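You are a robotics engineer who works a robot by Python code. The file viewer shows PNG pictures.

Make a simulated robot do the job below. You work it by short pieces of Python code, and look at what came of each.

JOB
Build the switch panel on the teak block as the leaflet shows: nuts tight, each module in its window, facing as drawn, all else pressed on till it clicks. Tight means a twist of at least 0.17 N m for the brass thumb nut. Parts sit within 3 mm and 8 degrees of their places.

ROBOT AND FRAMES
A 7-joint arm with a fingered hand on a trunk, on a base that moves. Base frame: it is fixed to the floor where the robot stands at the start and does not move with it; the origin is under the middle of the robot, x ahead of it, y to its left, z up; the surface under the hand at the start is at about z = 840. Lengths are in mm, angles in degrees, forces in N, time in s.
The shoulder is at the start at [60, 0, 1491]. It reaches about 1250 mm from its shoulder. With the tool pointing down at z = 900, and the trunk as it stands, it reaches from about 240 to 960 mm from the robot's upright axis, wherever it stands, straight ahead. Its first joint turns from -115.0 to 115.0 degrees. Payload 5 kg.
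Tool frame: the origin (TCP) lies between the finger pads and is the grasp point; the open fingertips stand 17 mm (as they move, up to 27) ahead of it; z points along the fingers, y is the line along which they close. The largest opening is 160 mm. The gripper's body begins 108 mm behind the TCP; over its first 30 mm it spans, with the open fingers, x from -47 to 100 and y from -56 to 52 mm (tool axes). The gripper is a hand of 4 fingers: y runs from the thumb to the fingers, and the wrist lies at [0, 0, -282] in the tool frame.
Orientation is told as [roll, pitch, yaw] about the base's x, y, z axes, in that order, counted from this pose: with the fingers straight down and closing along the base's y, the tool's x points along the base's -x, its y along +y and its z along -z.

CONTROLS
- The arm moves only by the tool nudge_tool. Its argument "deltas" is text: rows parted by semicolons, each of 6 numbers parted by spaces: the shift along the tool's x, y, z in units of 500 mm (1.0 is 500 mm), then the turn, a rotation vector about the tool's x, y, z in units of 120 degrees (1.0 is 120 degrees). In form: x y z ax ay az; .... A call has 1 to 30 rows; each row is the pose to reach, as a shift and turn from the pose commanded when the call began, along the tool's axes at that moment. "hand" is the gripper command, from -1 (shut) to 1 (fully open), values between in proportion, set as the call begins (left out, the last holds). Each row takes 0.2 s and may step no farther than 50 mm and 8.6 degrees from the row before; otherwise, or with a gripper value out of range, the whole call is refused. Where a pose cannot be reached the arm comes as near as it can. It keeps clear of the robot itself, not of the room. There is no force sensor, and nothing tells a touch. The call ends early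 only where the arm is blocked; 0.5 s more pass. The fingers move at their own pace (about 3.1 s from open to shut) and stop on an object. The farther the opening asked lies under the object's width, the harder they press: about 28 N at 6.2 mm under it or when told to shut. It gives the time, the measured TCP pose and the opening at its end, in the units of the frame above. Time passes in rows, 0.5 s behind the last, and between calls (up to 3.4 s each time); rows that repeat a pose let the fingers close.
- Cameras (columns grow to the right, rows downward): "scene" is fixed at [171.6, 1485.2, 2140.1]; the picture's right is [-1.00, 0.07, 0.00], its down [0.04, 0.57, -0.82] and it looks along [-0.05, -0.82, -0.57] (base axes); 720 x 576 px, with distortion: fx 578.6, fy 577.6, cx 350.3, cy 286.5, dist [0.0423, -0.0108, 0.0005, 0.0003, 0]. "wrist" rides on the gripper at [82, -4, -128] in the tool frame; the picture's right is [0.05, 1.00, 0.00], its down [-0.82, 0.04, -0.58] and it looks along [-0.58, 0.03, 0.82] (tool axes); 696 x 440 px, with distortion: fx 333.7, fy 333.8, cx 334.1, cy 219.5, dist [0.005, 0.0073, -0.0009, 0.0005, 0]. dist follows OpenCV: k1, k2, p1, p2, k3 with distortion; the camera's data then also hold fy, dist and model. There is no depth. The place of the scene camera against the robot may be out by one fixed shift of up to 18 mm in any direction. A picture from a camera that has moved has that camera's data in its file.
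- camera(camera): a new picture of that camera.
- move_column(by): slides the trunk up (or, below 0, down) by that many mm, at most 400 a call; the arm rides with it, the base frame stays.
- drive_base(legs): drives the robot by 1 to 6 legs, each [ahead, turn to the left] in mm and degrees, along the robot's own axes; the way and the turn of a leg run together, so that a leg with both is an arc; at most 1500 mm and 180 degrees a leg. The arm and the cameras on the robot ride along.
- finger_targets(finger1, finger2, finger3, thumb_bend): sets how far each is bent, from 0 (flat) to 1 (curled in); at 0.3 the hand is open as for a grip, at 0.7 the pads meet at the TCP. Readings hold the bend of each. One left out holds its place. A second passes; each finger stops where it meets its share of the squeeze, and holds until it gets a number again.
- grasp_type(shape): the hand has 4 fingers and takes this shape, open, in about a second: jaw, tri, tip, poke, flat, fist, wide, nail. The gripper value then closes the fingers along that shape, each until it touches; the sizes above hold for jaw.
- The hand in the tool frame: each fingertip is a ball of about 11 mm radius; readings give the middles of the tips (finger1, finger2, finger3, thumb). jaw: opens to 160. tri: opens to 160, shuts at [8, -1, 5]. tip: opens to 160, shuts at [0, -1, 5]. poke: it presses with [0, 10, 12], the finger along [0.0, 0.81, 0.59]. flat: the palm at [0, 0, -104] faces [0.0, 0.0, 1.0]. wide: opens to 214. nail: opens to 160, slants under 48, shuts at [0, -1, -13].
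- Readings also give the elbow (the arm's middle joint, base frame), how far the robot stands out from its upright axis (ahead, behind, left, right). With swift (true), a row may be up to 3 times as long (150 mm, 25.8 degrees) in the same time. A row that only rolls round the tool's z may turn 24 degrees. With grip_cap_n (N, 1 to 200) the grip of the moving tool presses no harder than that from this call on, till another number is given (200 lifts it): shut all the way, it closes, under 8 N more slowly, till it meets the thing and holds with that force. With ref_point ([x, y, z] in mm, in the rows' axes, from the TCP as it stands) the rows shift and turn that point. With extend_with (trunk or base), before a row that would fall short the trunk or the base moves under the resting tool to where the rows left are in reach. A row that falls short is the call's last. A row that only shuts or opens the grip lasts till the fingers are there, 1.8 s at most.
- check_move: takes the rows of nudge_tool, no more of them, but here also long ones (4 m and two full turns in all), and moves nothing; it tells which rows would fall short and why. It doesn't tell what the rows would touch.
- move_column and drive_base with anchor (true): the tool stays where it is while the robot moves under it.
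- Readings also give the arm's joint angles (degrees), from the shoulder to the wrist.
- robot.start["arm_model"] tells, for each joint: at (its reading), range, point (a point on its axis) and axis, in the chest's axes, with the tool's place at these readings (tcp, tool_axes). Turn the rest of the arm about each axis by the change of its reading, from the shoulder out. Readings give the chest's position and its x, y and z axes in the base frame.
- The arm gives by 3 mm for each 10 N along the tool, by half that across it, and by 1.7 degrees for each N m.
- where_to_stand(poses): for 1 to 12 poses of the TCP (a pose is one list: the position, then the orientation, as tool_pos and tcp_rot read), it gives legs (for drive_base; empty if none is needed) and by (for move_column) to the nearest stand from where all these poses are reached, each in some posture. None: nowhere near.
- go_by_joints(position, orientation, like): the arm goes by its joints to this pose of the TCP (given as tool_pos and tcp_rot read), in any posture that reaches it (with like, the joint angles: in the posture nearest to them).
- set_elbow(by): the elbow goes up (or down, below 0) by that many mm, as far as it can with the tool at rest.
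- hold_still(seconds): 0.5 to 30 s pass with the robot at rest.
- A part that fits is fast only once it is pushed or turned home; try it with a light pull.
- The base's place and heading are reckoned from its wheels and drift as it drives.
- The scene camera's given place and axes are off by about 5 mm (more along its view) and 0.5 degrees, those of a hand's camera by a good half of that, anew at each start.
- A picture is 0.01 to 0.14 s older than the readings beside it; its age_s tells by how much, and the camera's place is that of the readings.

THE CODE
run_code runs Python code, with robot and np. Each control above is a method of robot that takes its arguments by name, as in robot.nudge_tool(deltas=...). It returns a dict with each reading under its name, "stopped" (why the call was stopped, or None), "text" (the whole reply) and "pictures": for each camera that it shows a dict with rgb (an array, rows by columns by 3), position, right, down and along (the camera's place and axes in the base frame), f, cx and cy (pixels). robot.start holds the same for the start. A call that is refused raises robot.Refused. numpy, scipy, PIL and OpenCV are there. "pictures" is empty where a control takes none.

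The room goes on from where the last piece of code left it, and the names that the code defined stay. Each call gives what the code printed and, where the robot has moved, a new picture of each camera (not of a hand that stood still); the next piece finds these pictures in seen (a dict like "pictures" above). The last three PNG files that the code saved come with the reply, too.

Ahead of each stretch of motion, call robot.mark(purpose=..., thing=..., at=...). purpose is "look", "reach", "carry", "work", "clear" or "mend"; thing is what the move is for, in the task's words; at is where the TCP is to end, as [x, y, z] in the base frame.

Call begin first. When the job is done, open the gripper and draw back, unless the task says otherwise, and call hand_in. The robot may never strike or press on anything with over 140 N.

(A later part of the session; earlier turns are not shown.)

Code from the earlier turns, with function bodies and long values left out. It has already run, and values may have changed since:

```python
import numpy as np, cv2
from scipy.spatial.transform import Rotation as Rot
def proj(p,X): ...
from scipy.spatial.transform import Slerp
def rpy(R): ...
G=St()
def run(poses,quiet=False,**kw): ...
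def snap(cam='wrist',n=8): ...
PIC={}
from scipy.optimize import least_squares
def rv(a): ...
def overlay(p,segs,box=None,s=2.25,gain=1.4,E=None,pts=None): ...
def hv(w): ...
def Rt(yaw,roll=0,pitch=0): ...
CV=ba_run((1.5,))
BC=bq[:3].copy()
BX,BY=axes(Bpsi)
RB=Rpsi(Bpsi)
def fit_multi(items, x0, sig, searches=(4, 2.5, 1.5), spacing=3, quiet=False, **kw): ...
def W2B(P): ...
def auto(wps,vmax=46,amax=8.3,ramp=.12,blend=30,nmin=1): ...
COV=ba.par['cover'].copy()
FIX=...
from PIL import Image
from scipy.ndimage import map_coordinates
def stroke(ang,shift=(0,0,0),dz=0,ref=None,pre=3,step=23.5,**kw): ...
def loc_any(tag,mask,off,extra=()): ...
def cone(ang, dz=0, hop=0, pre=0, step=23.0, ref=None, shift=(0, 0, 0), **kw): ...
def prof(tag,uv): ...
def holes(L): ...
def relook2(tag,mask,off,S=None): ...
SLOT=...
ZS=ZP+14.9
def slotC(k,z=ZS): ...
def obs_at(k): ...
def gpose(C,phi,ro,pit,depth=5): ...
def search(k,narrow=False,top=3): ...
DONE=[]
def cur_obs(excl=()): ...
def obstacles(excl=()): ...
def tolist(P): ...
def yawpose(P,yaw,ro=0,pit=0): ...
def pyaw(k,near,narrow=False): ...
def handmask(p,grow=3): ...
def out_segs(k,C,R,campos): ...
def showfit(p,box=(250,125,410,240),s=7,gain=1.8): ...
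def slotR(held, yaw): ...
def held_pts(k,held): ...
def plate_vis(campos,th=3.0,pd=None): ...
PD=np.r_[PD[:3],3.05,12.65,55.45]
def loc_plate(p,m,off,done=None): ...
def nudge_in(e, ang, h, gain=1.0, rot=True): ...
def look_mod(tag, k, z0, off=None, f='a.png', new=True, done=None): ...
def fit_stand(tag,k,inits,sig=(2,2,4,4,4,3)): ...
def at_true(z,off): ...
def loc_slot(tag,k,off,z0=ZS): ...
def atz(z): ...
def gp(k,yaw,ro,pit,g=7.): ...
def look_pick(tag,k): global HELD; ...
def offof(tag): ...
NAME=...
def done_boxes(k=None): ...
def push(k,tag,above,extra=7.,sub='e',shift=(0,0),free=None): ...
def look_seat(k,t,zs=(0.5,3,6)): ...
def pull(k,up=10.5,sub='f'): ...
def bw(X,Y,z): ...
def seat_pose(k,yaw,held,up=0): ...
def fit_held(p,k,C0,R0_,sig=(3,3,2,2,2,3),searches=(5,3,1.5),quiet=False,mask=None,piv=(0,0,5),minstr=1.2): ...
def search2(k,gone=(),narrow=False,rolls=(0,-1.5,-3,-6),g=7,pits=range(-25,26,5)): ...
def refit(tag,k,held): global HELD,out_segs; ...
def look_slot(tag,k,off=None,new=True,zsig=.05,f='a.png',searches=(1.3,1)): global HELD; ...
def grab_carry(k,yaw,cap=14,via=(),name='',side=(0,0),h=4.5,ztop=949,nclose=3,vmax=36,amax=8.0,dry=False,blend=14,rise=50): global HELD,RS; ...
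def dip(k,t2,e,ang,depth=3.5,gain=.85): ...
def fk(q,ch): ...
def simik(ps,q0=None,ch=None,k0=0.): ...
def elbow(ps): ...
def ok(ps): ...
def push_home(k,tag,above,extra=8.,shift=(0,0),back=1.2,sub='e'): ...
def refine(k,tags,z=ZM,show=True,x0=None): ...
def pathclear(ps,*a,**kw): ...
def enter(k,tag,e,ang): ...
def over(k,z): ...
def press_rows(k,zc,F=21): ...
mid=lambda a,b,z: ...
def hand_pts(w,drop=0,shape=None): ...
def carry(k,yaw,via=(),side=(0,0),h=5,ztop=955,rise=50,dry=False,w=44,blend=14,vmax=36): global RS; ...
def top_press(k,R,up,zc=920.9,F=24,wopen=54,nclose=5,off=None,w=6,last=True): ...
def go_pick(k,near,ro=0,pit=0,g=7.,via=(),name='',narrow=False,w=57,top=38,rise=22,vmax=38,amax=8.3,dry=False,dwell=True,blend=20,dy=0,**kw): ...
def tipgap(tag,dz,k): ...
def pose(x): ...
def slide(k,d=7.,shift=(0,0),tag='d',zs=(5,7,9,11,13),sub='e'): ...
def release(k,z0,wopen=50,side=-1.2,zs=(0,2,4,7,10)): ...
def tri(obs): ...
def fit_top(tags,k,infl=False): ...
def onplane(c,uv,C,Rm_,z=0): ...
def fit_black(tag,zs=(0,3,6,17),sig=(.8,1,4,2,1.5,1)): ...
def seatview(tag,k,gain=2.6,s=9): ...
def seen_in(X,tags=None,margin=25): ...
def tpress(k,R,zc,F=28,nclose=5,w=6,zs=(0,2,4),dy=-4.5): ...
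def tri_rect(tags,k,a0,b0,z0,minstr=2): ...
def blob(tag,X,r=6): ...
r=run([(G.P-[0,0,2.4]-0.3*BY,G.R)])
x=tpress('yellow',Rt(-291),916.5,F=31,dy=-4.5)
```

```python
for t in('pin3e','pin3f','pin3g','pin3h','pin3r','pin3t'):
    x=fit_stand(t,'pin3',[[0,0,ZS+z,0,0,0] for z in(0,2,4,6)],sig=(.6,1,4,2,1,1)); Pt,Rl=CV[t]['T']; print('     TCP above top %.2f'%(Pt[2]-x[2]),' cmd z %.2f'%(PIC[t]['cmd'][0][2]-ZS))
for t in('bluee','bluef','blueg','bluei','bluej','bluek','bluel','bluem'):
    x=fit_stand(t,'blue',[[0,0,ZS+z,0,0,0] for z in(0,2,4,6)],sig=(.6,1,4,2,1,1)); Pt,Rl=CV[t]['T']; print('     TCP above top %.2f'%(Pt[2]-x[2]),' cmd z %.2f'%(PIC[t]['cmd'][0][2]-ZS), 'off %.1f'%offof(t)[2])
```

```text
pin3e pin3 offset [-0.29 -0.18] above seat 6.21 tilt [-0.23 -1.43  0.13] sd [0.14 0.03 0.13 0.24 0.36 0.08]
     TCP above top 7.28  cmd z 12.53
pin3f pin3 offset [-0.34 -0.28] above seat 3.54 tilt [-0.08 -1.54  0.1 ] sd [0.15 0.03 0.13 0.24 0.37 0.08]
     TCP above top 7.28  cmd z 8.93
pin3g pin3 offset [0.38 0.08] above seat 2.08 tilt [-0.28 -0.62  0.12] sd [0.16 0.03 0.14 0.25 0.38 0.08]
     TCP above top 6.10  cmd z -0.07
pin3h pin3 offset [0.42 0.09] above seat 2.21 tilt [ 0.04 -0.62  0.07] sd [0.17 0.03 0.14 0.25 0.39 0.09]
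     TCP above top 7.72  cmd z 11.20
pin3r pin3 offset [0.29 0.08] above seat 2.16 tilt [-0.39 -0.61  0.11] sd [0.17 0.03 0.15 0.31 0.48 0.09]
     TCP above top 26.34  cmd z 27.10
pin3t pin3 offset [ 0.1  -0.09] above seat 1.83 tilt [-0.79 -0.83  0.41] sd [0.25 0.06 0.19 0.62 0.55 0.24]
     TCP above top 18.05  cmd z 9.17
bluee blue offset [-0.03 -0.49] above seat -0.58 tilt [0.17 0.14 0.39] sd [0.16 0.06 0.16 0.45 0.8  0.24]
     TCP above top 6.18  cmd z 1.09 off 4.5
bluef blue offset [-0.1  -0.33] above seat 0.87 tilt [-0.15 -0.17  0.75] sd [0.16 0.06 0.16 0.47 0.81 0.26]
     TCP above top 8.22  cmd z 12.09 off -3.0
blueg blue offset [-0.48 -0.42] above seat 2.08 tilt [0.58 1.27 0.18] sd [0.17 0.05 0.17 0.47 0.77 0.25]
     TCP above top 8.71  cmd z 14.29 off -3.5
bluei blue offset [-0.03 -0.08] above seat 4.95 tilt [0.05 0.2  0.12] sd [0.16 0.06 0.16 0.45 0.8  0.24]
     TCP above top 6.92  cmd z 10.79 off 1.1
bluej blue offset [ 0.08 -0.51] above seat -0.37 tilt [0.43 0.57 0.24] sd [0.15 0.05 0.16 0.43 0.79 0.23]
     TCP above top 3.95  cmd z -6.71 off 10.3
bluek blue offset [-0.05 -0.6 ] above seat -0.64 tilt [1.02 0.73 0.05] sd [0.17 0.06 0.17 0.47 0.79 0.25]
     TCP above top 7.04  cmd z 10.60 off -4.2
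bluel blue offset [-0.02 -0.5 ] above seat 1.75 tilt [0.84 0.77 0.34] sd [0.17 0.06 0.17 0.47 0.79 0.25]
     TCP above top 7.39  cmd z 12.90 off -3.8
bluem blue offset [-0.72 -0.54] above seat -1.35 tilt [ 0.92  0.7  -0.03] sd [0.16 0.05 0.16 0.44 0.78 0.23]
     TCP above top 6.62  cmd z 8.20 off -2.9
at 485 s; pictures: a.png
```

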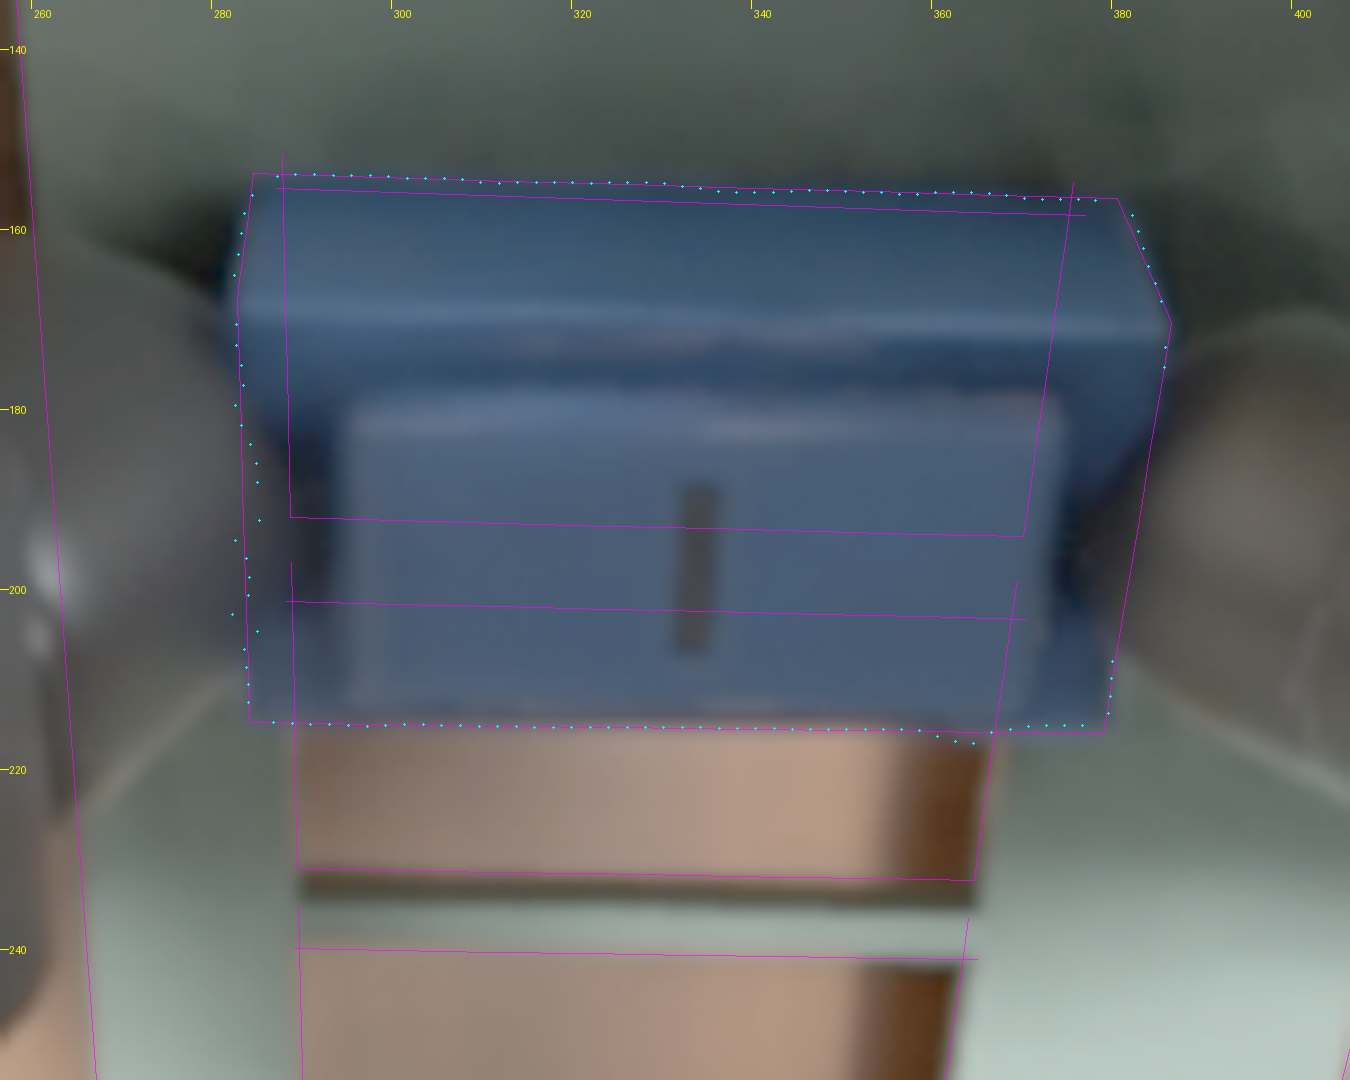

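```python
off=np.array([-0.45,0,2.6]); Rq=Rt(-291)
at=lambda X,Y,z: slotC('yellow',z)+X*BX+Y*BY-off
robot.mark(purpose='work',thing=NAME['yellow'],at=tolist(at(0,-2,908.3)))
ps=[(at(0,-4,917.5),Rq),(at(0,-3.5,922),Rq),(at(0,-3,922),Rq),(at(0,-2.5,921),Rq),(at(0,-2,915),Rq),(at(0,-2,910),Rq),(at(0,-2,908.3),Rq)]
r=run(ps,hand=hv(46)); print(r['fingertips']); G.free=2.6
t,x=look_seat('yellow','yellowg',zs=(0,2)); print(RB.T@(CV[t]['T'][0]-slotC('yellow',ZS)),tipgap(t,0,'yellow'))
```

```text
t=487.2 pos [439.0, -123.4, 909.7] rot [-0.3, -0.1, 68.8] w 46.5 err [0.7 0.5 4. ] aerr [-0.  -0.3 -0.2] stopped None
[[29.5, 125.2, -15.3], [-0.4, 33.9, 5.4], [-29.9, 124.5, -14.7], [0.0, -35.1, 4.0]]
yellowg true [ 438.24 -124.06  909.34] true-cmd [-0.05 -0.12  3.64] med 0.07
force about 3 N
yellowg yellow offset [ 1.18 -0.1 ] above seat 1.84 tilt [-0.07  1.12  0.07] sd [0.05 0.03 0.11 0.26 0.28 0.09]
[-0.03 -1.59 11.94] [(np.float64(109.5), 'red2'), (np.float64(17.9), 'red2'), (np.float64(95.2), 'red2'), (np.float64(1.0), 'blue')]
at 487 s; pictures: scene, wrist, a.png
```

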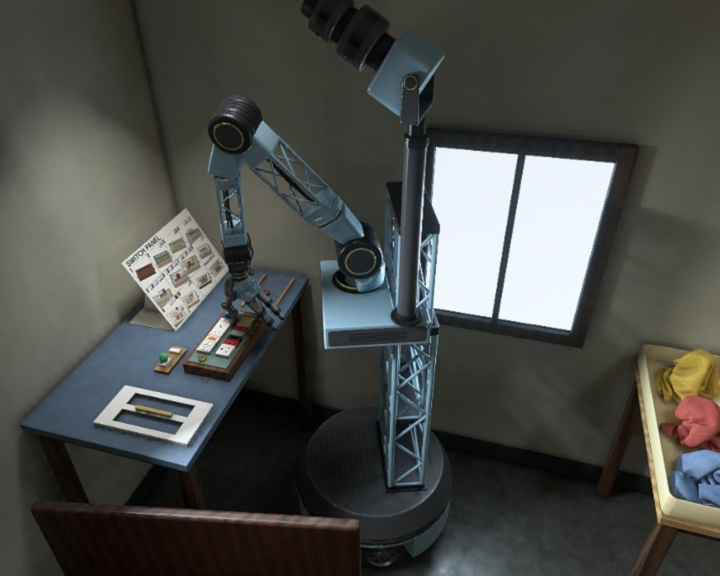

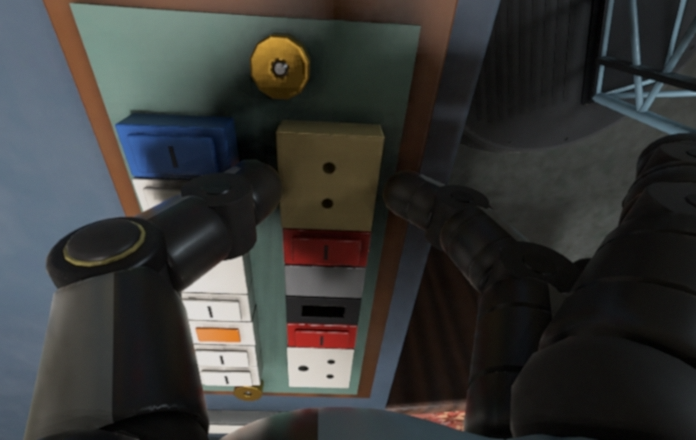

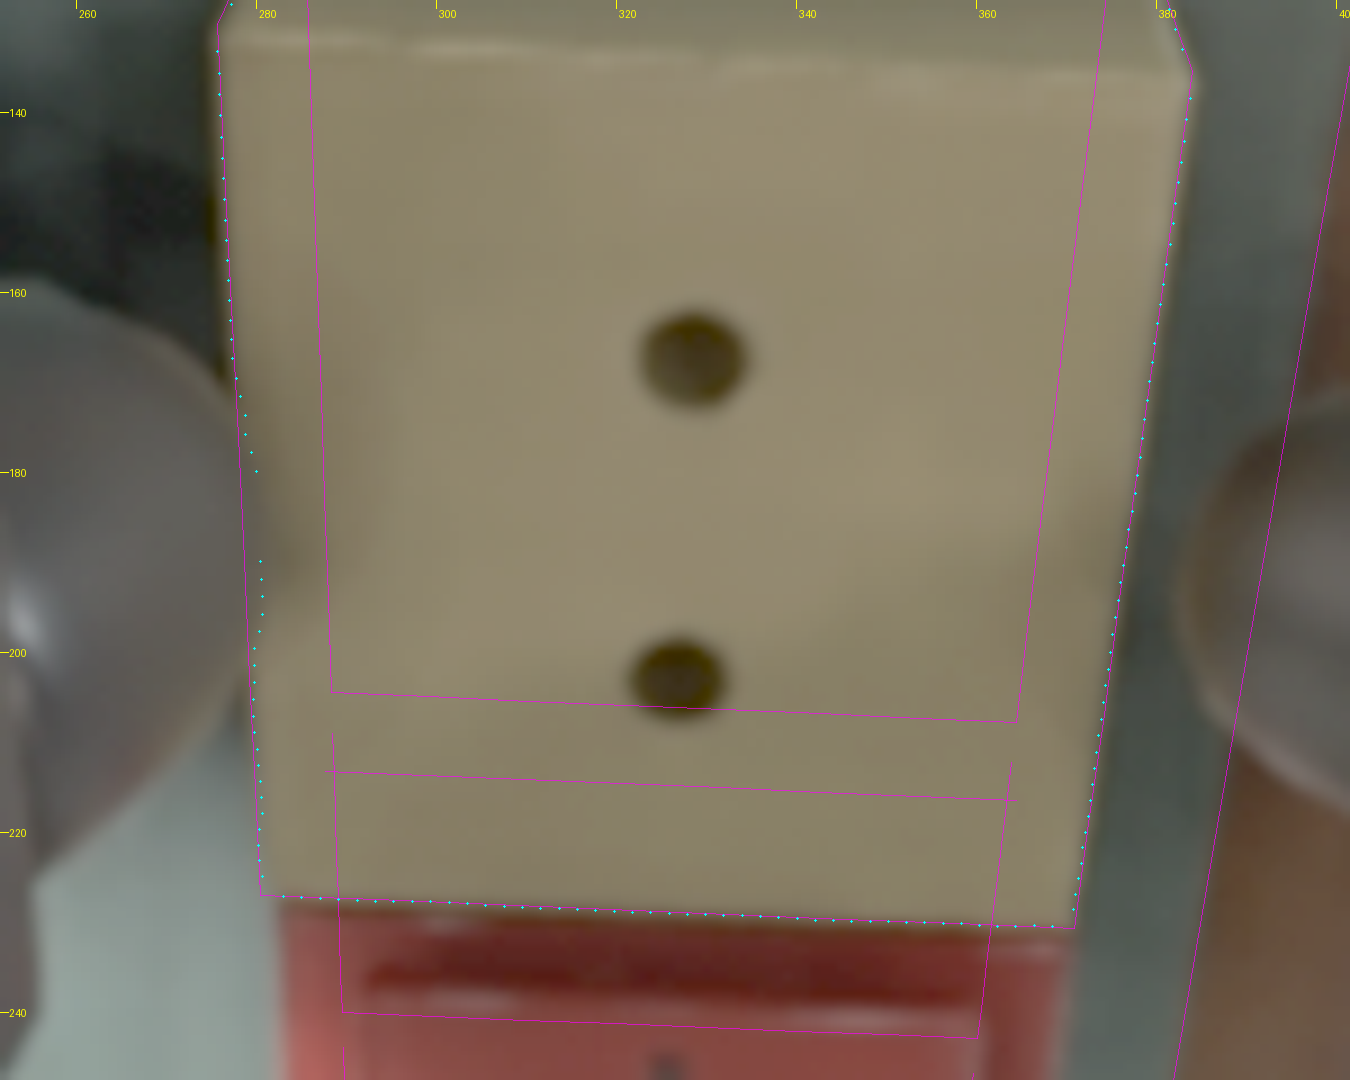

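```python
P1=G.P+2.3*BY
r=run([(P1-1.2*BY,G.R),(P1,G.R),(P1,G.R)],hand=-1,grip_cap_n=14); print(r['fingertips'])
t,x=look_seat('yellow','yellowh',zs=(0,2)); print(RB.T@(CV[t]['T'][0]-slotC('yellow',ZS)),'TCP above top %.2f'%(CV[t]['T'][0][2]-x[2]))
up=3.3+max(0,offof(t)[2]-2.8); print('up',up)
r=run([(P1+[0,0,up*.6],G.R),(P1+[0,0,up],G.R)]); print(r['fingertips'])
t,x=look_seat('yellow','yellowi',zs=(0,2,4)); print(RB.T@(CV[t]['T'][0]-slotC('yellow',ZS)),'TCP above top %.2f'%(CV[t]['T'][0][2]-x[2]))
```

```text
t=488.3 pos [440.3, -123.4, 907.4] rot [-0.3, -0.1, 68.8] w 40.4 err [-0.1  1.4  1.7] aerr [-0.  -0.3 -0.2] stopped None
[[30.3, 116.5, -7.9], [-0.2, 29.6, 6.7], [-30.0, 116.6, -8.0], [-0.3, -31.5, 4.0]]
yellowh true [ 439.69 -124.8   908.18] true-cmd [-0.74 -0.03  2.48] med 0.07
force about -0 N
yellowh yellow offset [ 1.17 -0.05] above seat 1.90 tilt [-0.27  0.96 -0.  ] sd [0.05 0.03 0.12 0.26 0.27 0.09]
[ 0.14  0.04 10.78] TCP above top 8.87
up 3.3
t=489.2 pos [440.1, -124.6, 909.1] rot [-0.2, -0.2, 68.8] w 39.8 err [-0.3  0.2  0.1] aerr [ 0.1 -0.3 -0.2] stopped None
[[29.7, 97.3, 3.9], [0.4, 29.0, 5.8], [-29.8, 100.6, 2.1], [-0.1, -30.8, 2.8]]
yellowi true [ 439.46 -125.16  910.46] true-cmd [-0.98 -0.4   1.46] med 0.07
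force about -4 N
yellowi yellow offset [ 1.24 -0.01] above seat 2.01 tilt [-0.15  1.02  0.01] sd [0.05 0.03 0.12 0.26 0.28 0.09]
[ 0.56 -0.05 13.06] TCP above top 11.05
at 489 s; pictures: scene, wrist, a.png
```

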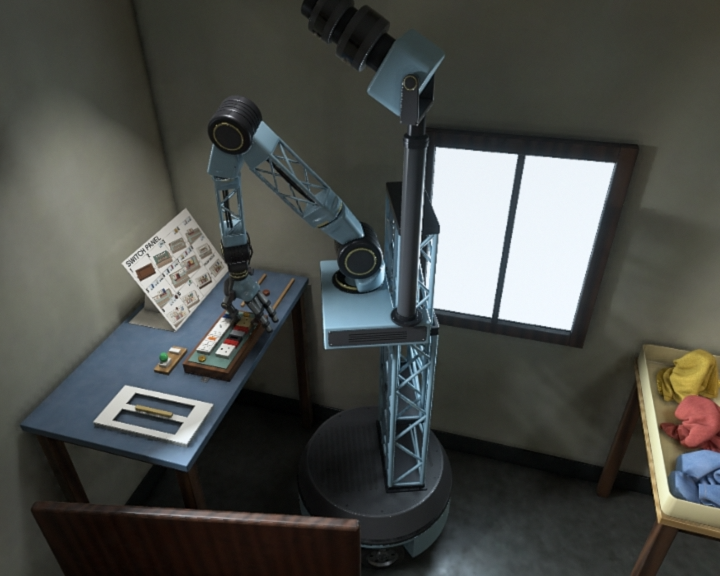

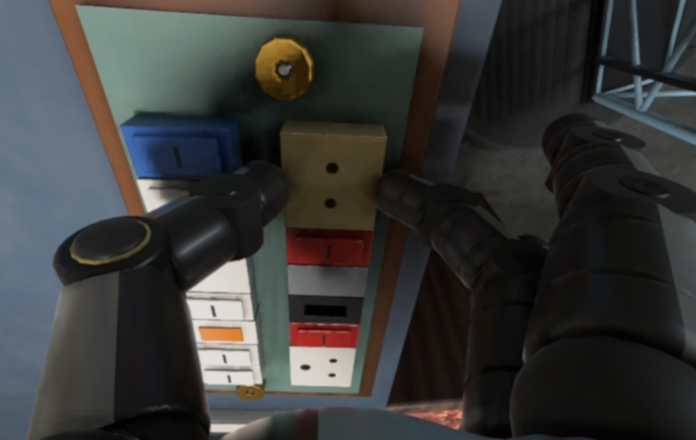

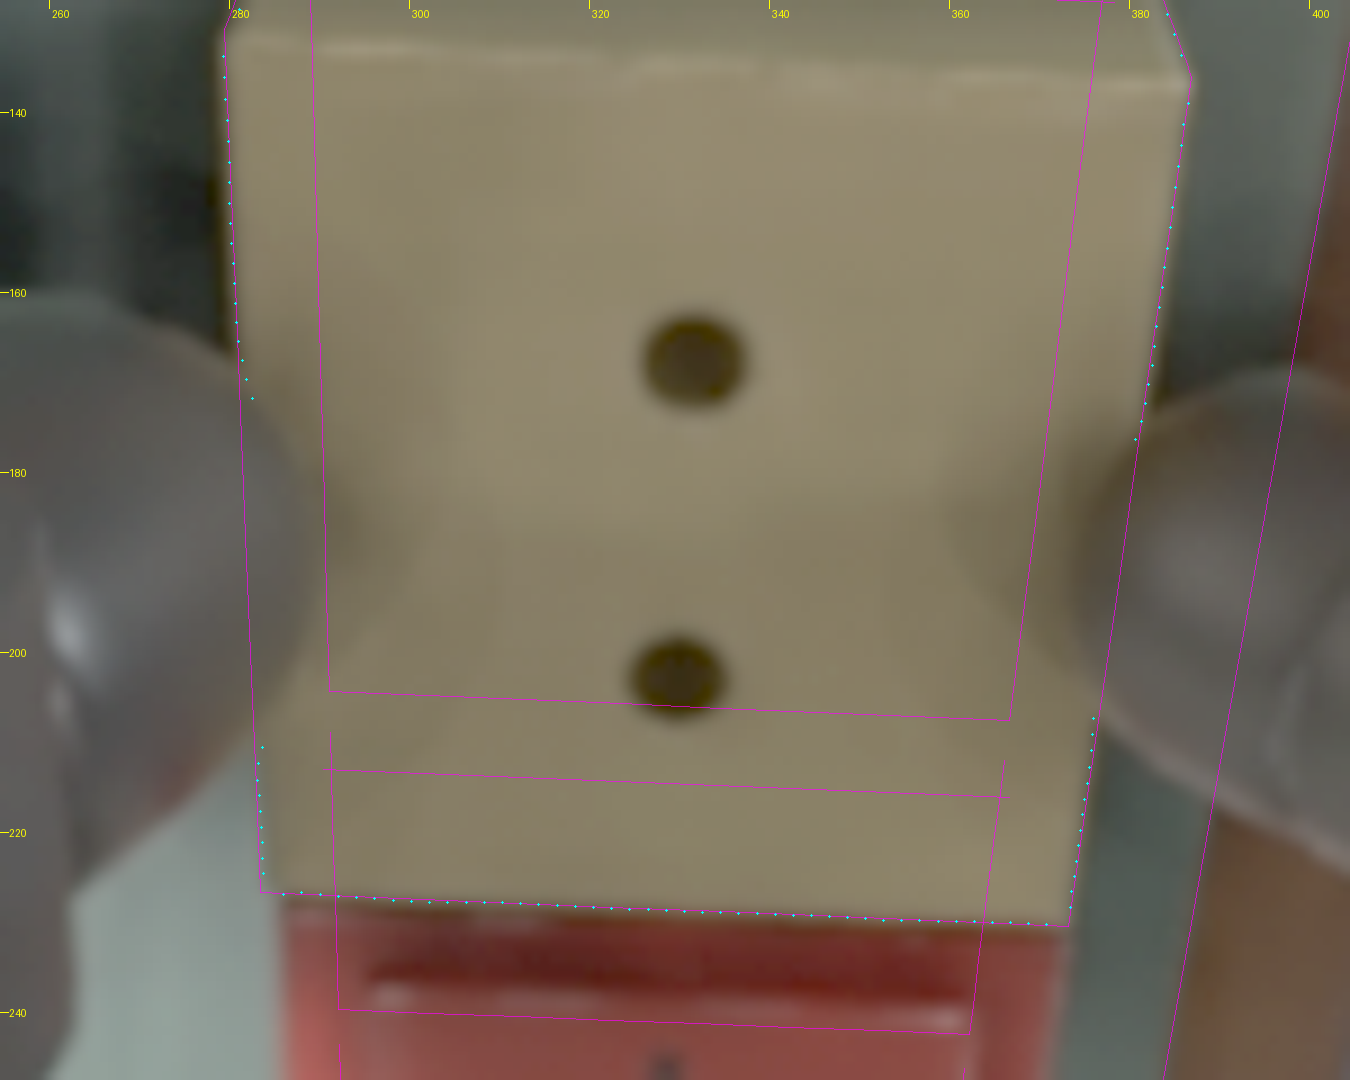

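```python
DONE.append('yellow')
print(COV, PD, FIX['cover'], FIX['block'], FIX['nuts'])
print(seen_in([687.2,235.7,860]))
```

```text
[687.17 235.7  855.54  69.58 305.01 156.14 205.45  11.55  57.24] [284.44 136.41  25.5    3.05  12.65  55.45] [(array([687.17, 235.7 , 847.54]), array([[ 0.94,  0.35,  0.  ],
       [-0.35,  0.94,  0.  ],
       [ 0.  ,  0.  ,  1.  ]]), (153, 78, 8)), (array([687.17, 235.7 , 861.54]), array([[ 0.94,  0.35,  0.  ],
       [-0.35,  0.94,  0.  ],
       [ 0.  ,  0.  ,  1.  ]]), (61, 6, 6))] [(array([498.6 , -64.34, 859.47]), array([[-0.36,  0.93,  0.  ],
       [-0.93, -0.36,  0.  ],
       [ 0.  ,  0.  ,  1.  ]]), (154.5, 81.0, np.float64(20.078195068402522))), (array([498.6 , -64.34, 881.05]), array([[-0.36,  0.93,  0.  ],
       [-0.93, -0.36,  0.  ],
       [ 0.  ,  0.  ,  1.  ]]), (142.0, 68.0, np.float64(1.5)))] [(array([567.16,  44.29, 887.55]), array([[-0.36,  0.93,  0.  ],
       [-0.93, -0.36,  0.  ],
       [ 0.  ,  0.  ,  1.  ]]), (12, 12, 5.5)), (array([ 442.18, -177.64,  887.55]), array([[-0.36,  0.93,  0.  ],
       [-0.93, -0.36,  0.  ],
       [ 0.  ,  0.  ,  1.  ]]), (12, 12, 5.5))]
[('B2', 382, [338, 315]), ('B3', 383, [338, 314]), ('L1b', 354, [307, 369]), ('L2b', 345, [306, 387]), ('L3b', 344, [304, 389]), ('L4b', 341, [304, 398]), ('L8b', 344, [246, 375]), ('L10b', 346, [246, 371]), ('L18b', 347, [302, 379]), ('L24b', 347, [261, 375]), ('w1c', 386, [283, 380]), ('w1d', 386, [281, 382]), ('w1e', 385, [282, 385]), ('w1f', 380, [281, 391]), ('w1g', 395, [288, 364]), ('w1h', 387, [287, 379]), ('w1i', 386, [287, 379]), ('w1j', 378, [283, 396]), ('w1k', 379, [284, 395]), ('w2b', 414, [288, 383]), ('w2c', 411, [289, 387]), ('w2d', 410, [289, 390]), ('w2f', 403, [287, 405]), ('pin3w', 424, [245, 350]), ('blackb', 481, [239, 358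]), ('blackc', 480, [240, 356]), ('blackd', 478, [238, 360]), ('blackr', 480, [238, 354]), ('greya', 451, [358, 389]), ('greyb', 506, [240, 360]), ('greyc', 503, [237, 359]), ('greyd', 501, [237, 363]), ('greyr', 504, [236, 358])]
at 489 s; pictures: none, as the robot has not moved
```

```python
print(list(PIC.keys()))
ims=[]
for t in('B2','L1b','w1g','greya'):
    u=np.ravel(proj(CV[t],np.array([687.2,235.7,860]))); x0=int(np.clip(u[0]-180,0,696-360)); y0=int(np.clip(u[1]-75,0,440-130))
    ims.append(Image.fromarray(PIC[t]['rgb'][y0:y0+130,x0:x0+360]).resize((1260,455),Image.LANCZOS))
for j in(0,1):
    I=Image.new('RGB',(1260,910)); I.paste(ims[2*j],(0,0)); I.paste(ims[2*j+1],(0,455)); I.save('ab'[j]+'.png')
```

```text
['S0', 'W0', 'L1', 'L2', 'B1', 'B2', 'B3', 'P1', 'P2', 'P3', 'P4', 'P5', 'P6', 'P7', 'P8', 'P9', 'P10', 'P11', 'P12', 'P13', 'P14', 'P15', 'C1', 'C2', 'C3', 'C4', 'C5', 'C6', 'N0', 'N1', 'N2', 'N3', 'N4', 'N5', 'N6', 'N7', 'N8', 'N9', 'N10', 'N11', 'N12', 'N13', 'N14', 'N15', 'N16', 'N17', 'N18', 'R1', 'R2', 'R3', 'R4', 'R5', 'R6', 'R7', 'R8', 'R9', 'R10', 'R11', 'R12', 'R13', 'R14', 'S5', 'R15', 'R16', 'R17', 'R18', 'R19', 'R20', 'R21', 'R22', 'S6', 'M1', 'M2', 'M3', 'M4', 'M5', 'L1b', 'L2b', 'L3b', 'L4b', 'L5b', 'L6b', 'L7b', 'L8b', 'L9b', 'L10b', 'L11b', 'L12b', 'L13b', 'L14b', 'L15b', 'L16b', 'L17b', 'L18b', 'L19b', 'L20b', 'L21b', 'L22b', 'L23b', 'L24b', 'L25b', 'L26b', 'L27b', 'L28b', 'L29b', 'w1a', 'w1b', 'w1c', 'w1d', 'w1e', 'w1f', 'w1g', 'w1h', 'w1i', 'w1j', 'w1k', 'w2a', 'w2b', 'w2c', 'w2d', 'w2e', 'w2f', 'orangea', 'orangeb', 'orangec', 'oranged', 'orangee', 'orangef', 'w3a', 'w3b', 'w3c', 'w3d', 'w3e', 'w3f', 'bluea', 'blueb', 'bluec', 'blued', 'bluee', 'bluef', 'blueg', 'blueh', 'bluei', 'bluej', 'bluek', 'bluel', 'bluem', 'w4a', 'right2',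 'right3', 'w4b', 'w4c', 'w4d', 'w4e', 'rega', 'regb', 'regc', 'regd', 'rege', 'fr', 'red1a', 'red1a2', 'red1a3', 'red1b', 'red1c', 'red1d', 'red1e', 'red1t', 'pin3a', 'pin3b', 'pin3c', 'pin3d', 'pin3e', 'pin3t', 'pin3u', 'pin3v', 'pin3w', 'pin3f', 'pin3g', 'pin3h', 'pin3r', 'hi', 'blackh', 'blacka', 'blackb', 'blackc', 'blackd', 'blacke', 'blackr', 'blackt', 'blacku', 'blackv', 'greya', 'greyb', 'greyc', 'greyd', 'greye', 'greyr', 'greyt', 'red2a', 'red2b', 'red2c', 'red2d', 'red2e', 'red2r', 'red2t', 'yellowa', 'yellowb', 'yellowc', 'yellowd', 'yellowe', 'yellowf', 'yellowr', 'yellowt', 'yellowg', 'yellowh', 'yellowi']
at 489 s; pictures: a.png, b.png
```

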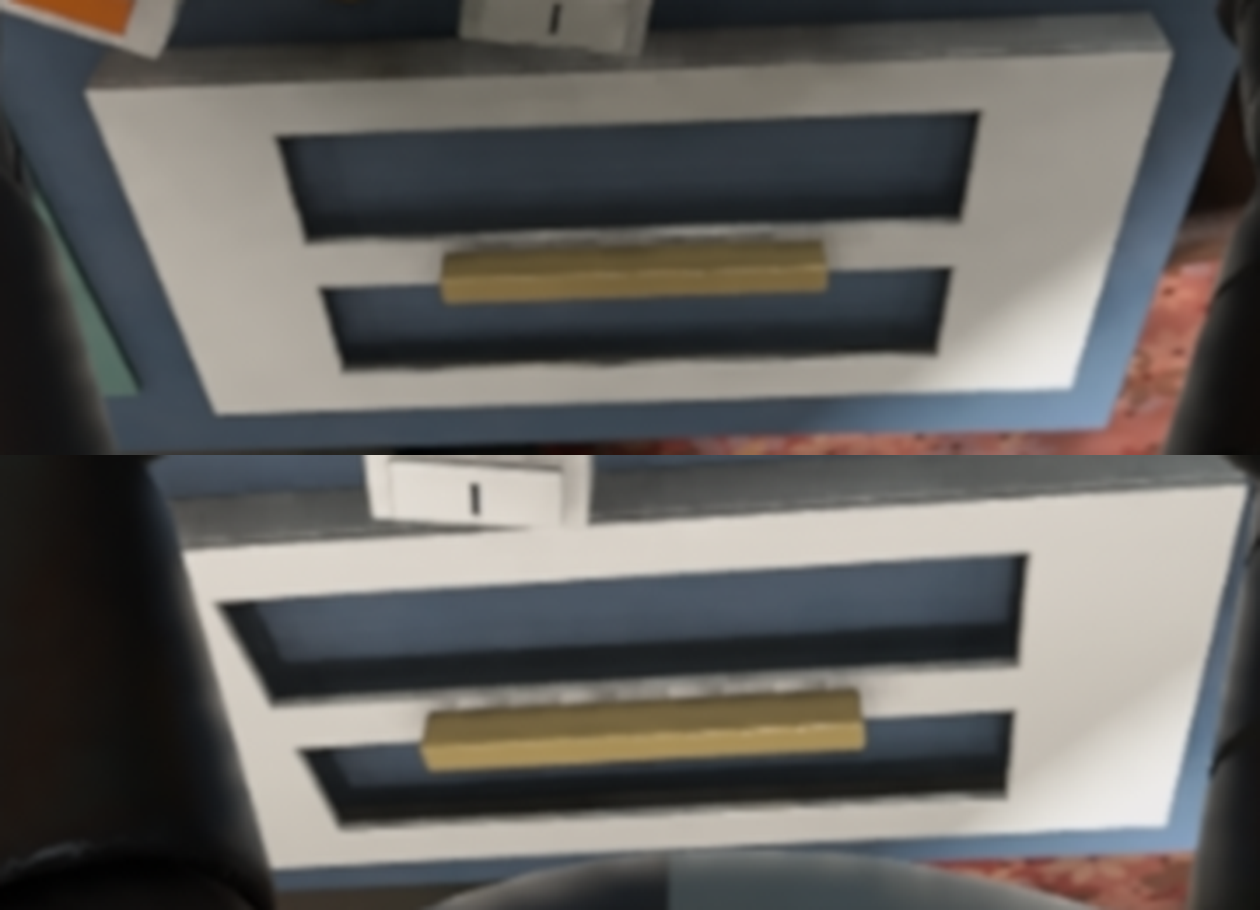

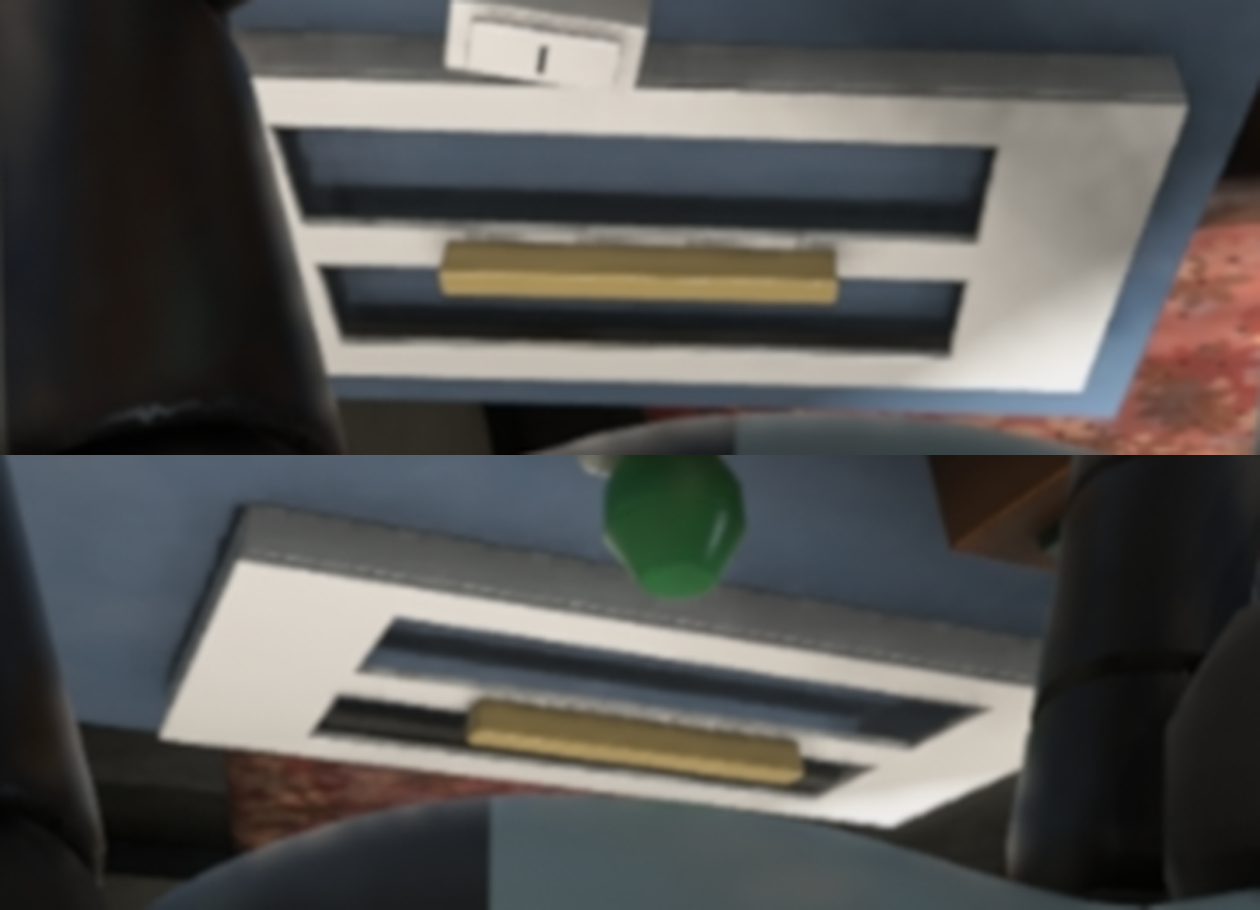

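```python
def cov_model(C,Q,cam_,dm):
    # C: centre of top face, Q: axes (x long), dm: L,W,winL,win_in,win_out,hL,hW,hH,skirt
    L,W,wl,wi,wo,hl,hw,hh,sk=dm; P=lambda a,b,z=0:C+Q@[a,b,z]; cl=Q.T@(np.array(cam_)-C); S=[]
    def rect(a0,a1,b0,b1,z=0): return [(P(a0,b0,z),P(a1,b0,z)),(P(a0,b1,z),P(a1,b1,z)),(P(a0,b0,z),P(a0,b1,z)),(P(a1,b0,z),P(a1,b1,z))]
    S+=rect(-L/2,L/2,-W/2,W/2)
    for s in(-1,1):
        for b in(s*wi,s*wo):
            facing=(cl[1]-b)*(s*(wi+wo)/2-b)>0
            S.append((P(-wl/2,b,-2.5*facing),P(wl/2,b,-2.5*facing)))
        for a in(-wl/2,wl/2):
            facing=(cl[0]-a)*(-a)>0
            S.append((P(a,s*wi,-2.5*facing),P(a,s*wo,-2.5*facing)))
    sy=np.sign(cl[1]); S+=rect(-hl/2,hl/2,-hw/2,hw/2,hh)+[(P(-hl/2,sy*hw/2),P(hl/2,sy*hw/2)),(P(-L/2,sy*W/2,-sk),P(L/2,sy*W/2,-sk))]
    return S,[(P(0,0,hh/2),Q,(hl/2-.4,hw/2-.4,hh/2-.4))]
Rz=lambda a:rv([0,0,a])
tags=['L1b','w1g','w1c','w2b','greya','blackr','greyr','pin3w','pin3r','blackb']
def itm(t):
    c=CV[t]; return (c,handmask(PIC[t],4),lambda x:cov_model(x[:3],Rz(x[3]),c['position'],x[4:]))
x0=[687.17,235.7,855.5,-20.42,305,156,205.5,10.5,57.5,120,12,12,16]
x=fit_multi([itm(t) for t in tags],x0,(3,3,1,1,2,2,2,1,1,4,3,3,1),searches=(4,2.5,1.5),spacing=4); CX=x.copy()
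ims=[]
for t in('L1b','greyr'):
    c,m,f=itm(t); u=np.ravel(proj(c,x[:3])); ims.append(overlay(c,f(x)[0],(u[0]-150,u[1]-55,u[0]+150,u[1]+45),4.5,1.0))
I=Image.new('RGB',(ims[0].width,sum(i.height for i in ims))); I.paste(ims[0],(0,0)); I.paste(ims[1],(0,ims[0].height)); I.save('a.png')
```

```text
fit [685.34 237.46 855.74 -20.48 304.91 158.12 206.6   10.65  58.72 120.77  12.87  10.8   16.02] n [374, 394, 338, 314, 317, 237, 219, 248, 186, 236] med [0.33, 0.25, 0.24, 0.2, 0.35, 0.36, 0.31, 0.26, 0.19, 0.27] sd [0.07 0.11 0.06 0.02 0.15 0.1  0.16 0.05 0.05 0.27 0.09 0.03 0.04]
at 489 s; pictures: a.png
```

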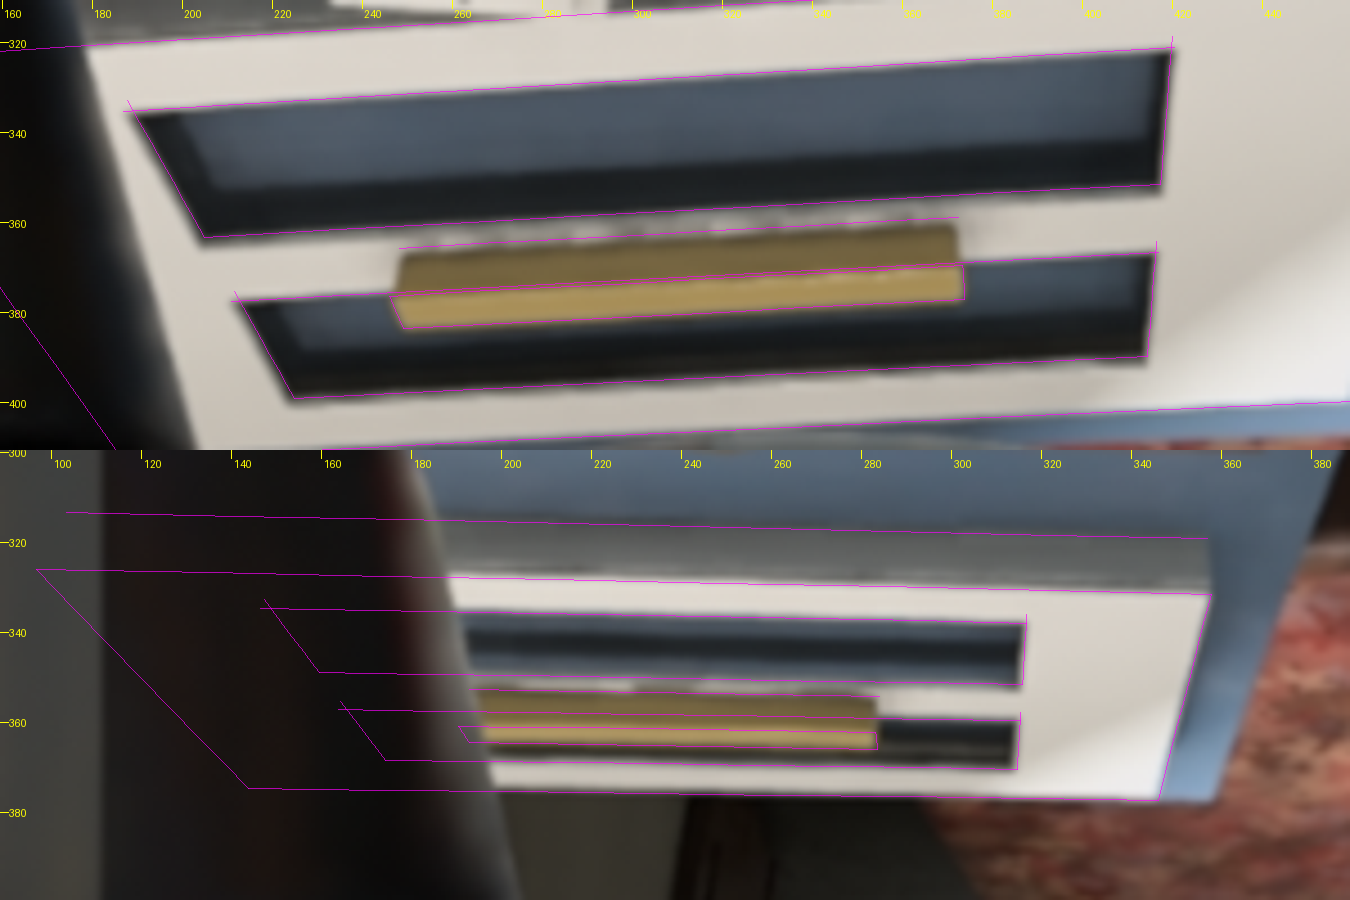

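```python
def mark_px(c,p,X,a,b,m=None,marg=2.2):
    # centroid of a dark mark (half sizes a along X, b along Y) near block point X; returns pixel or None
    X=np.array(X,float); g=p['rgbf'].max(2) 
    for it in range(4):
        u,v=np.meshgrid(np.arange(-a-marg,a+marg+.01,.25),np.arange(-b-marg,b+marg+.01,.25),indexing='ij')
        pts=X+u[...,None]*BX+v[...,None]*BY; uv=proj(c,pts.reshape(-1,3))
        if uv[:,0].min()<2 or uv[:,1].min()<2 or uv[:,0].max()>693 or uv[:,1].max()>437: return None
        if m is not None and m[uv[:,1].astype(int),uv[:,0].astype(int)].any(): return None
        w=map_coordinates(g,[uv[:,1],uv[:,0]],order=1).reshape(u.shape); bg=np.percentile(w,75); lo=w.min()
        if bg-lo<.25*bg: return None
        d=np.clip((bg-.35*(bg-lo))-w,0,None); X=X+BX*(d*u).sum()/d.sum()+BY*(d*v).sum()/d.sum()
    return np.ravel(proj(c,X))
LM={}
for n in('w1','w2','w3','w4','blue','red1','red2'): LM[n]=[slotC(n,ZS+4.2),4.6,1.1]
LM['pocket']=[slotC('black',ZS+1.3)-.6*BY,5.1,13.4]
LM['y1']=[slotC('yellow',ZS+1.5)+10.3*BX,3,3]; LM['y2']=[slotC('yellow',ZS+1.5)-8.5*BX,3,3]
for n,v,rr in(('p1',(0.4,11.95),4),('p2',(9,-8),2.7),('p3',(-8.5,-8),2.7)): LM[n]=[slotC('pin3',ZS+1.8)+v[0]*BX+v[1]*BY,rr,rr]
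TG={'old':['blackb','blackc','blacke','blackr','blackt','blacku','greyb','greyc','greye','greyr','greyt','pin3r','pin3t'],'new':['red2t','yellowb','yellowc','yellowe','yellowr','yellowt','yellowg','yellowi']}
MK={t:handmask(PIC[t],3) for t in TG['old']+TG['new']+['red2b','red2c','red2e','red2r']}
for n,(X,a,b) in LM.items():
    tags=list(MK)
    if n=='pocket': tags=[t for t in tags if not t.startswith(('black','pin3')) and t not in('greyb','greyc')]
    if n=='red2': tags=[t for t in tags if t.startswith('yellow') and t not in('yellowb','yellowc')]
    if n[0]=='y': tags=['yellowr','yellowt','yellowg','yellowi']
    if n=='red1': tags=[t for t in tags if t not in('blackb','blackc')]
    U=[(t,mark_px(CV[t],PIC[t],X,a,b,MK[t])) for t in tags]; U=[(t,u) for t,u in U if u is not None]
    if not U: print(n,'none'); continue
    f=lambda Y:np.r_[np.concatenate([np.ravel(proj(CV[t],Y))-u for t,u in U]),(Y[2]-X[2])/2]
    s=least_squares(f,X,loss='soft_l1',f_scale=.2); LM[n][0]=s.x; print(n,len(U),RB.T@(s.x-[BC[0],BC[1],ZS]),'%.2f'%np.abs(f(s.x)).mean())
```

```text
w1 1 [-88.53  35.23   4.2 ] 0.00
w2 3 [-62.95  35.16   4.15] 0.21
w3 5 [-12.09  35.14   3.94] 0.12
w4 10 [64.83 34.08  5.  ] 2.14
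blue 12 [89.87 34.91  3.21] 0.48
red1 21 [-47.12 -34.02  -4.3 ] 1.04
red2 5 [ 39.67 -33.81   4.11] 0.18
pocket 14 [-12.94 -34.14   0.02] 0.18
y1 3 [ 87.49 -33.45   1.41] 0.09
y2 3 [ 68.4  -33.4    1.41] 0.07
p1 24 [-75.22 -21.35   1.5 ] 0.10
p2 24 [-65.87 -41.33   1.4 ] 0.09
p3 24 [-84.95 -41.35   1.33] 0.08
at 489 s; pictures: none, as the robot has not moved
```

```python
for n in('w4','blue','red1'):
    X=slotC(n,ZS+4.1); a,b=4.6,1.1
    tags=[t for t in MK if not(n=='red1' and t.startswith(('black','pin3')))]
    U=[(t,mark_px(CV[t],PIC[t],X,a,b,MK[t],marg=1.6)) for t in tags]; U=[(t,u) for t,u in U if u is not None and np.linalg.norm(u-np.ravel(proj(CV[t],X)))<2.5]
    f=lambda Y:np.r_[np.concatenate([np.ravel(proj(CV[t],Y))-u for t,u in U]),(Y[2]-X[2])/.5]
    s=least_squares(f,X,loss='cauchy',f_scale=.2); LM[n][0]=s.x; print(n,len(U),'%.2f'%np.median(np.abs(f(s.x))))
PC=slotC('reg',ZS)-25.5*BX-34*BY
for n,v in LM.items(): print(n,RB.T@(v[0]-PC))
CD=CX[4:].copy(); Cc=CX[:3].copy(); Qc=Rz(CX[3])
FIX['cover']=[(Cc-[0,0,8],Qc,(152.5,79,8)),(Cc+[0,0,5.5],Qc,(60.4,6.3,5.5))]
print(W2B(Cc), np.array(PC)-BC)
```

```text
w4 8 0.27
blue 12 0.15
red1 17 0.06
w1 [-89.46  34.56   4.2 ]
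w2 [-63.89  34.49   4.15]
w3 [-13.03  34.46   3.94]
w4 [63.68 33.95  4.11]
blue [88.89 34.31  3.05]
red1 [-38.1  -34.41   4.12]
red2 [ 38.73 -34.48   4.11]
pocket [-13.87 -34.81   0.02]
y1 [ 86.56 -34.12   1.41]
y2 [ 67.46 -34.07   1.41]
p1 [-76.16 -22.02   1.5 ]
p2 [-66.8 -42.    1.4]
p3 [-85.88 -42.02   1.33]
[-348.71   65.98  855.74] [ 0.29 -1.11 17.85]
at 489 s; pictures: none, as the robot has not moved
```

```python
Ps=G.P-1.5*BY; Pr=Ps-12*BX+[0,0,36]
robot.mark(purpose='clear',thing=NAME['yellow'],at=tolist(Pr))
r=run([(Ps,G.R),(Ps+[0,0,1.5],G.R),(Ps+[0,0,14],G.R),(Ps-5*BX+[0,0,29],G.R),(Pr,G.R)],hand=hv(52))
t='yellowj'; PIC[t]=snap('wrist',16); loc_slot(t,'yellow',np.array(r['tool_pos'])-G.P+[-.5,-.3,.5]); fit_stand(t,'yellow',[[0,0,ZS+z,0,0,0] for z in(0,2)],sig=(.6,1,4,2,1,1))
r=robot.grasp_type(shape='nail'); G.last=r; G.shape='nail'; print(r['fingertips'],r['gripper_width'],r['tool_pos'])
G.off=np.array([-0.8,-0.2,1.2])
Rg=Rt(CX[3]-180); Pg=Cc+[0,0,5.3]+Rg@[-3,0,0]*[1,1,0]-G.off
print(Rg[:,0],Rg[:,1],BX,BY)
ps=auto([(G.P+(Pg-G.P)*[.75,.75,0]+[0,0,0],Slerp([0,1],Rot.from_matrix([G.R,Rg]))(.8).as_matrix()),(Pg+[0,0,35],Rg),(Pg,Rg)],blend=25,vmax=42,amax=8.3,ramp=.2)
print(len(ps),pathclear(ps[:8],110,n=4),pathclear(ps[8:],40,n=4),pathclear(ps[-1:],30,n=4),ok(ps))
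```

```text
t=490.7 pos [443.0, -112.4, 946.5] rot [-0.2, -0.1, 68.7] w 51.6 err [-0.3  0.6  1.5] aerr [ 0.  -0.2 -0.3] stopped None
yellowj true [ 443.7  -112.98  946.77] true-cmd [0.35 0.04 1.77] med 0.05
yellowj yellow offset [ 0.57 -0.05] above seat 2.10 tilt [-0.67 -0.14  0.19] sd [0.09 0.03 0.13 0.39 0.51 0.09]
[[29.1, 123.9, -15.7], [-0.6, 88.9, 6.3], [-30.6, 118.0, -9.4], [0.0, -89.0, 6.0]] 158.9 [442.9, -112.1, 946.4]
[ 0.94 -0.35  0.  ] [-0.35 -0.94  0.  ] [-0.36 -0.93  0.  ] [ 0.93 -0.36  0.  ]
('elbow X -233..-46, end', array([-233., -179., 1518.]), 'j7 111')
16 [(37.1, 'shaft', 'th', 1), (45.9, 'w1', 'th', 4), (45.9, 'w3', 'th', 2), (45.9, 'w4', 'th', 0)] [(5.8, 'cover', 'th', 7), (22.1, 'table', 'th', 7), (42.0, 'nuts', 'idle', 3), (45.2, 'block', 'idle', 4)] [(5.8, 'cover', 'th', 0), (22.1, 'table', 'th', 0), (46.3, 'board', 'idle', 0), (58.4, 'block', 'idle', 0)] True
at 492 s; pictures: scene, wrist, a.png
```

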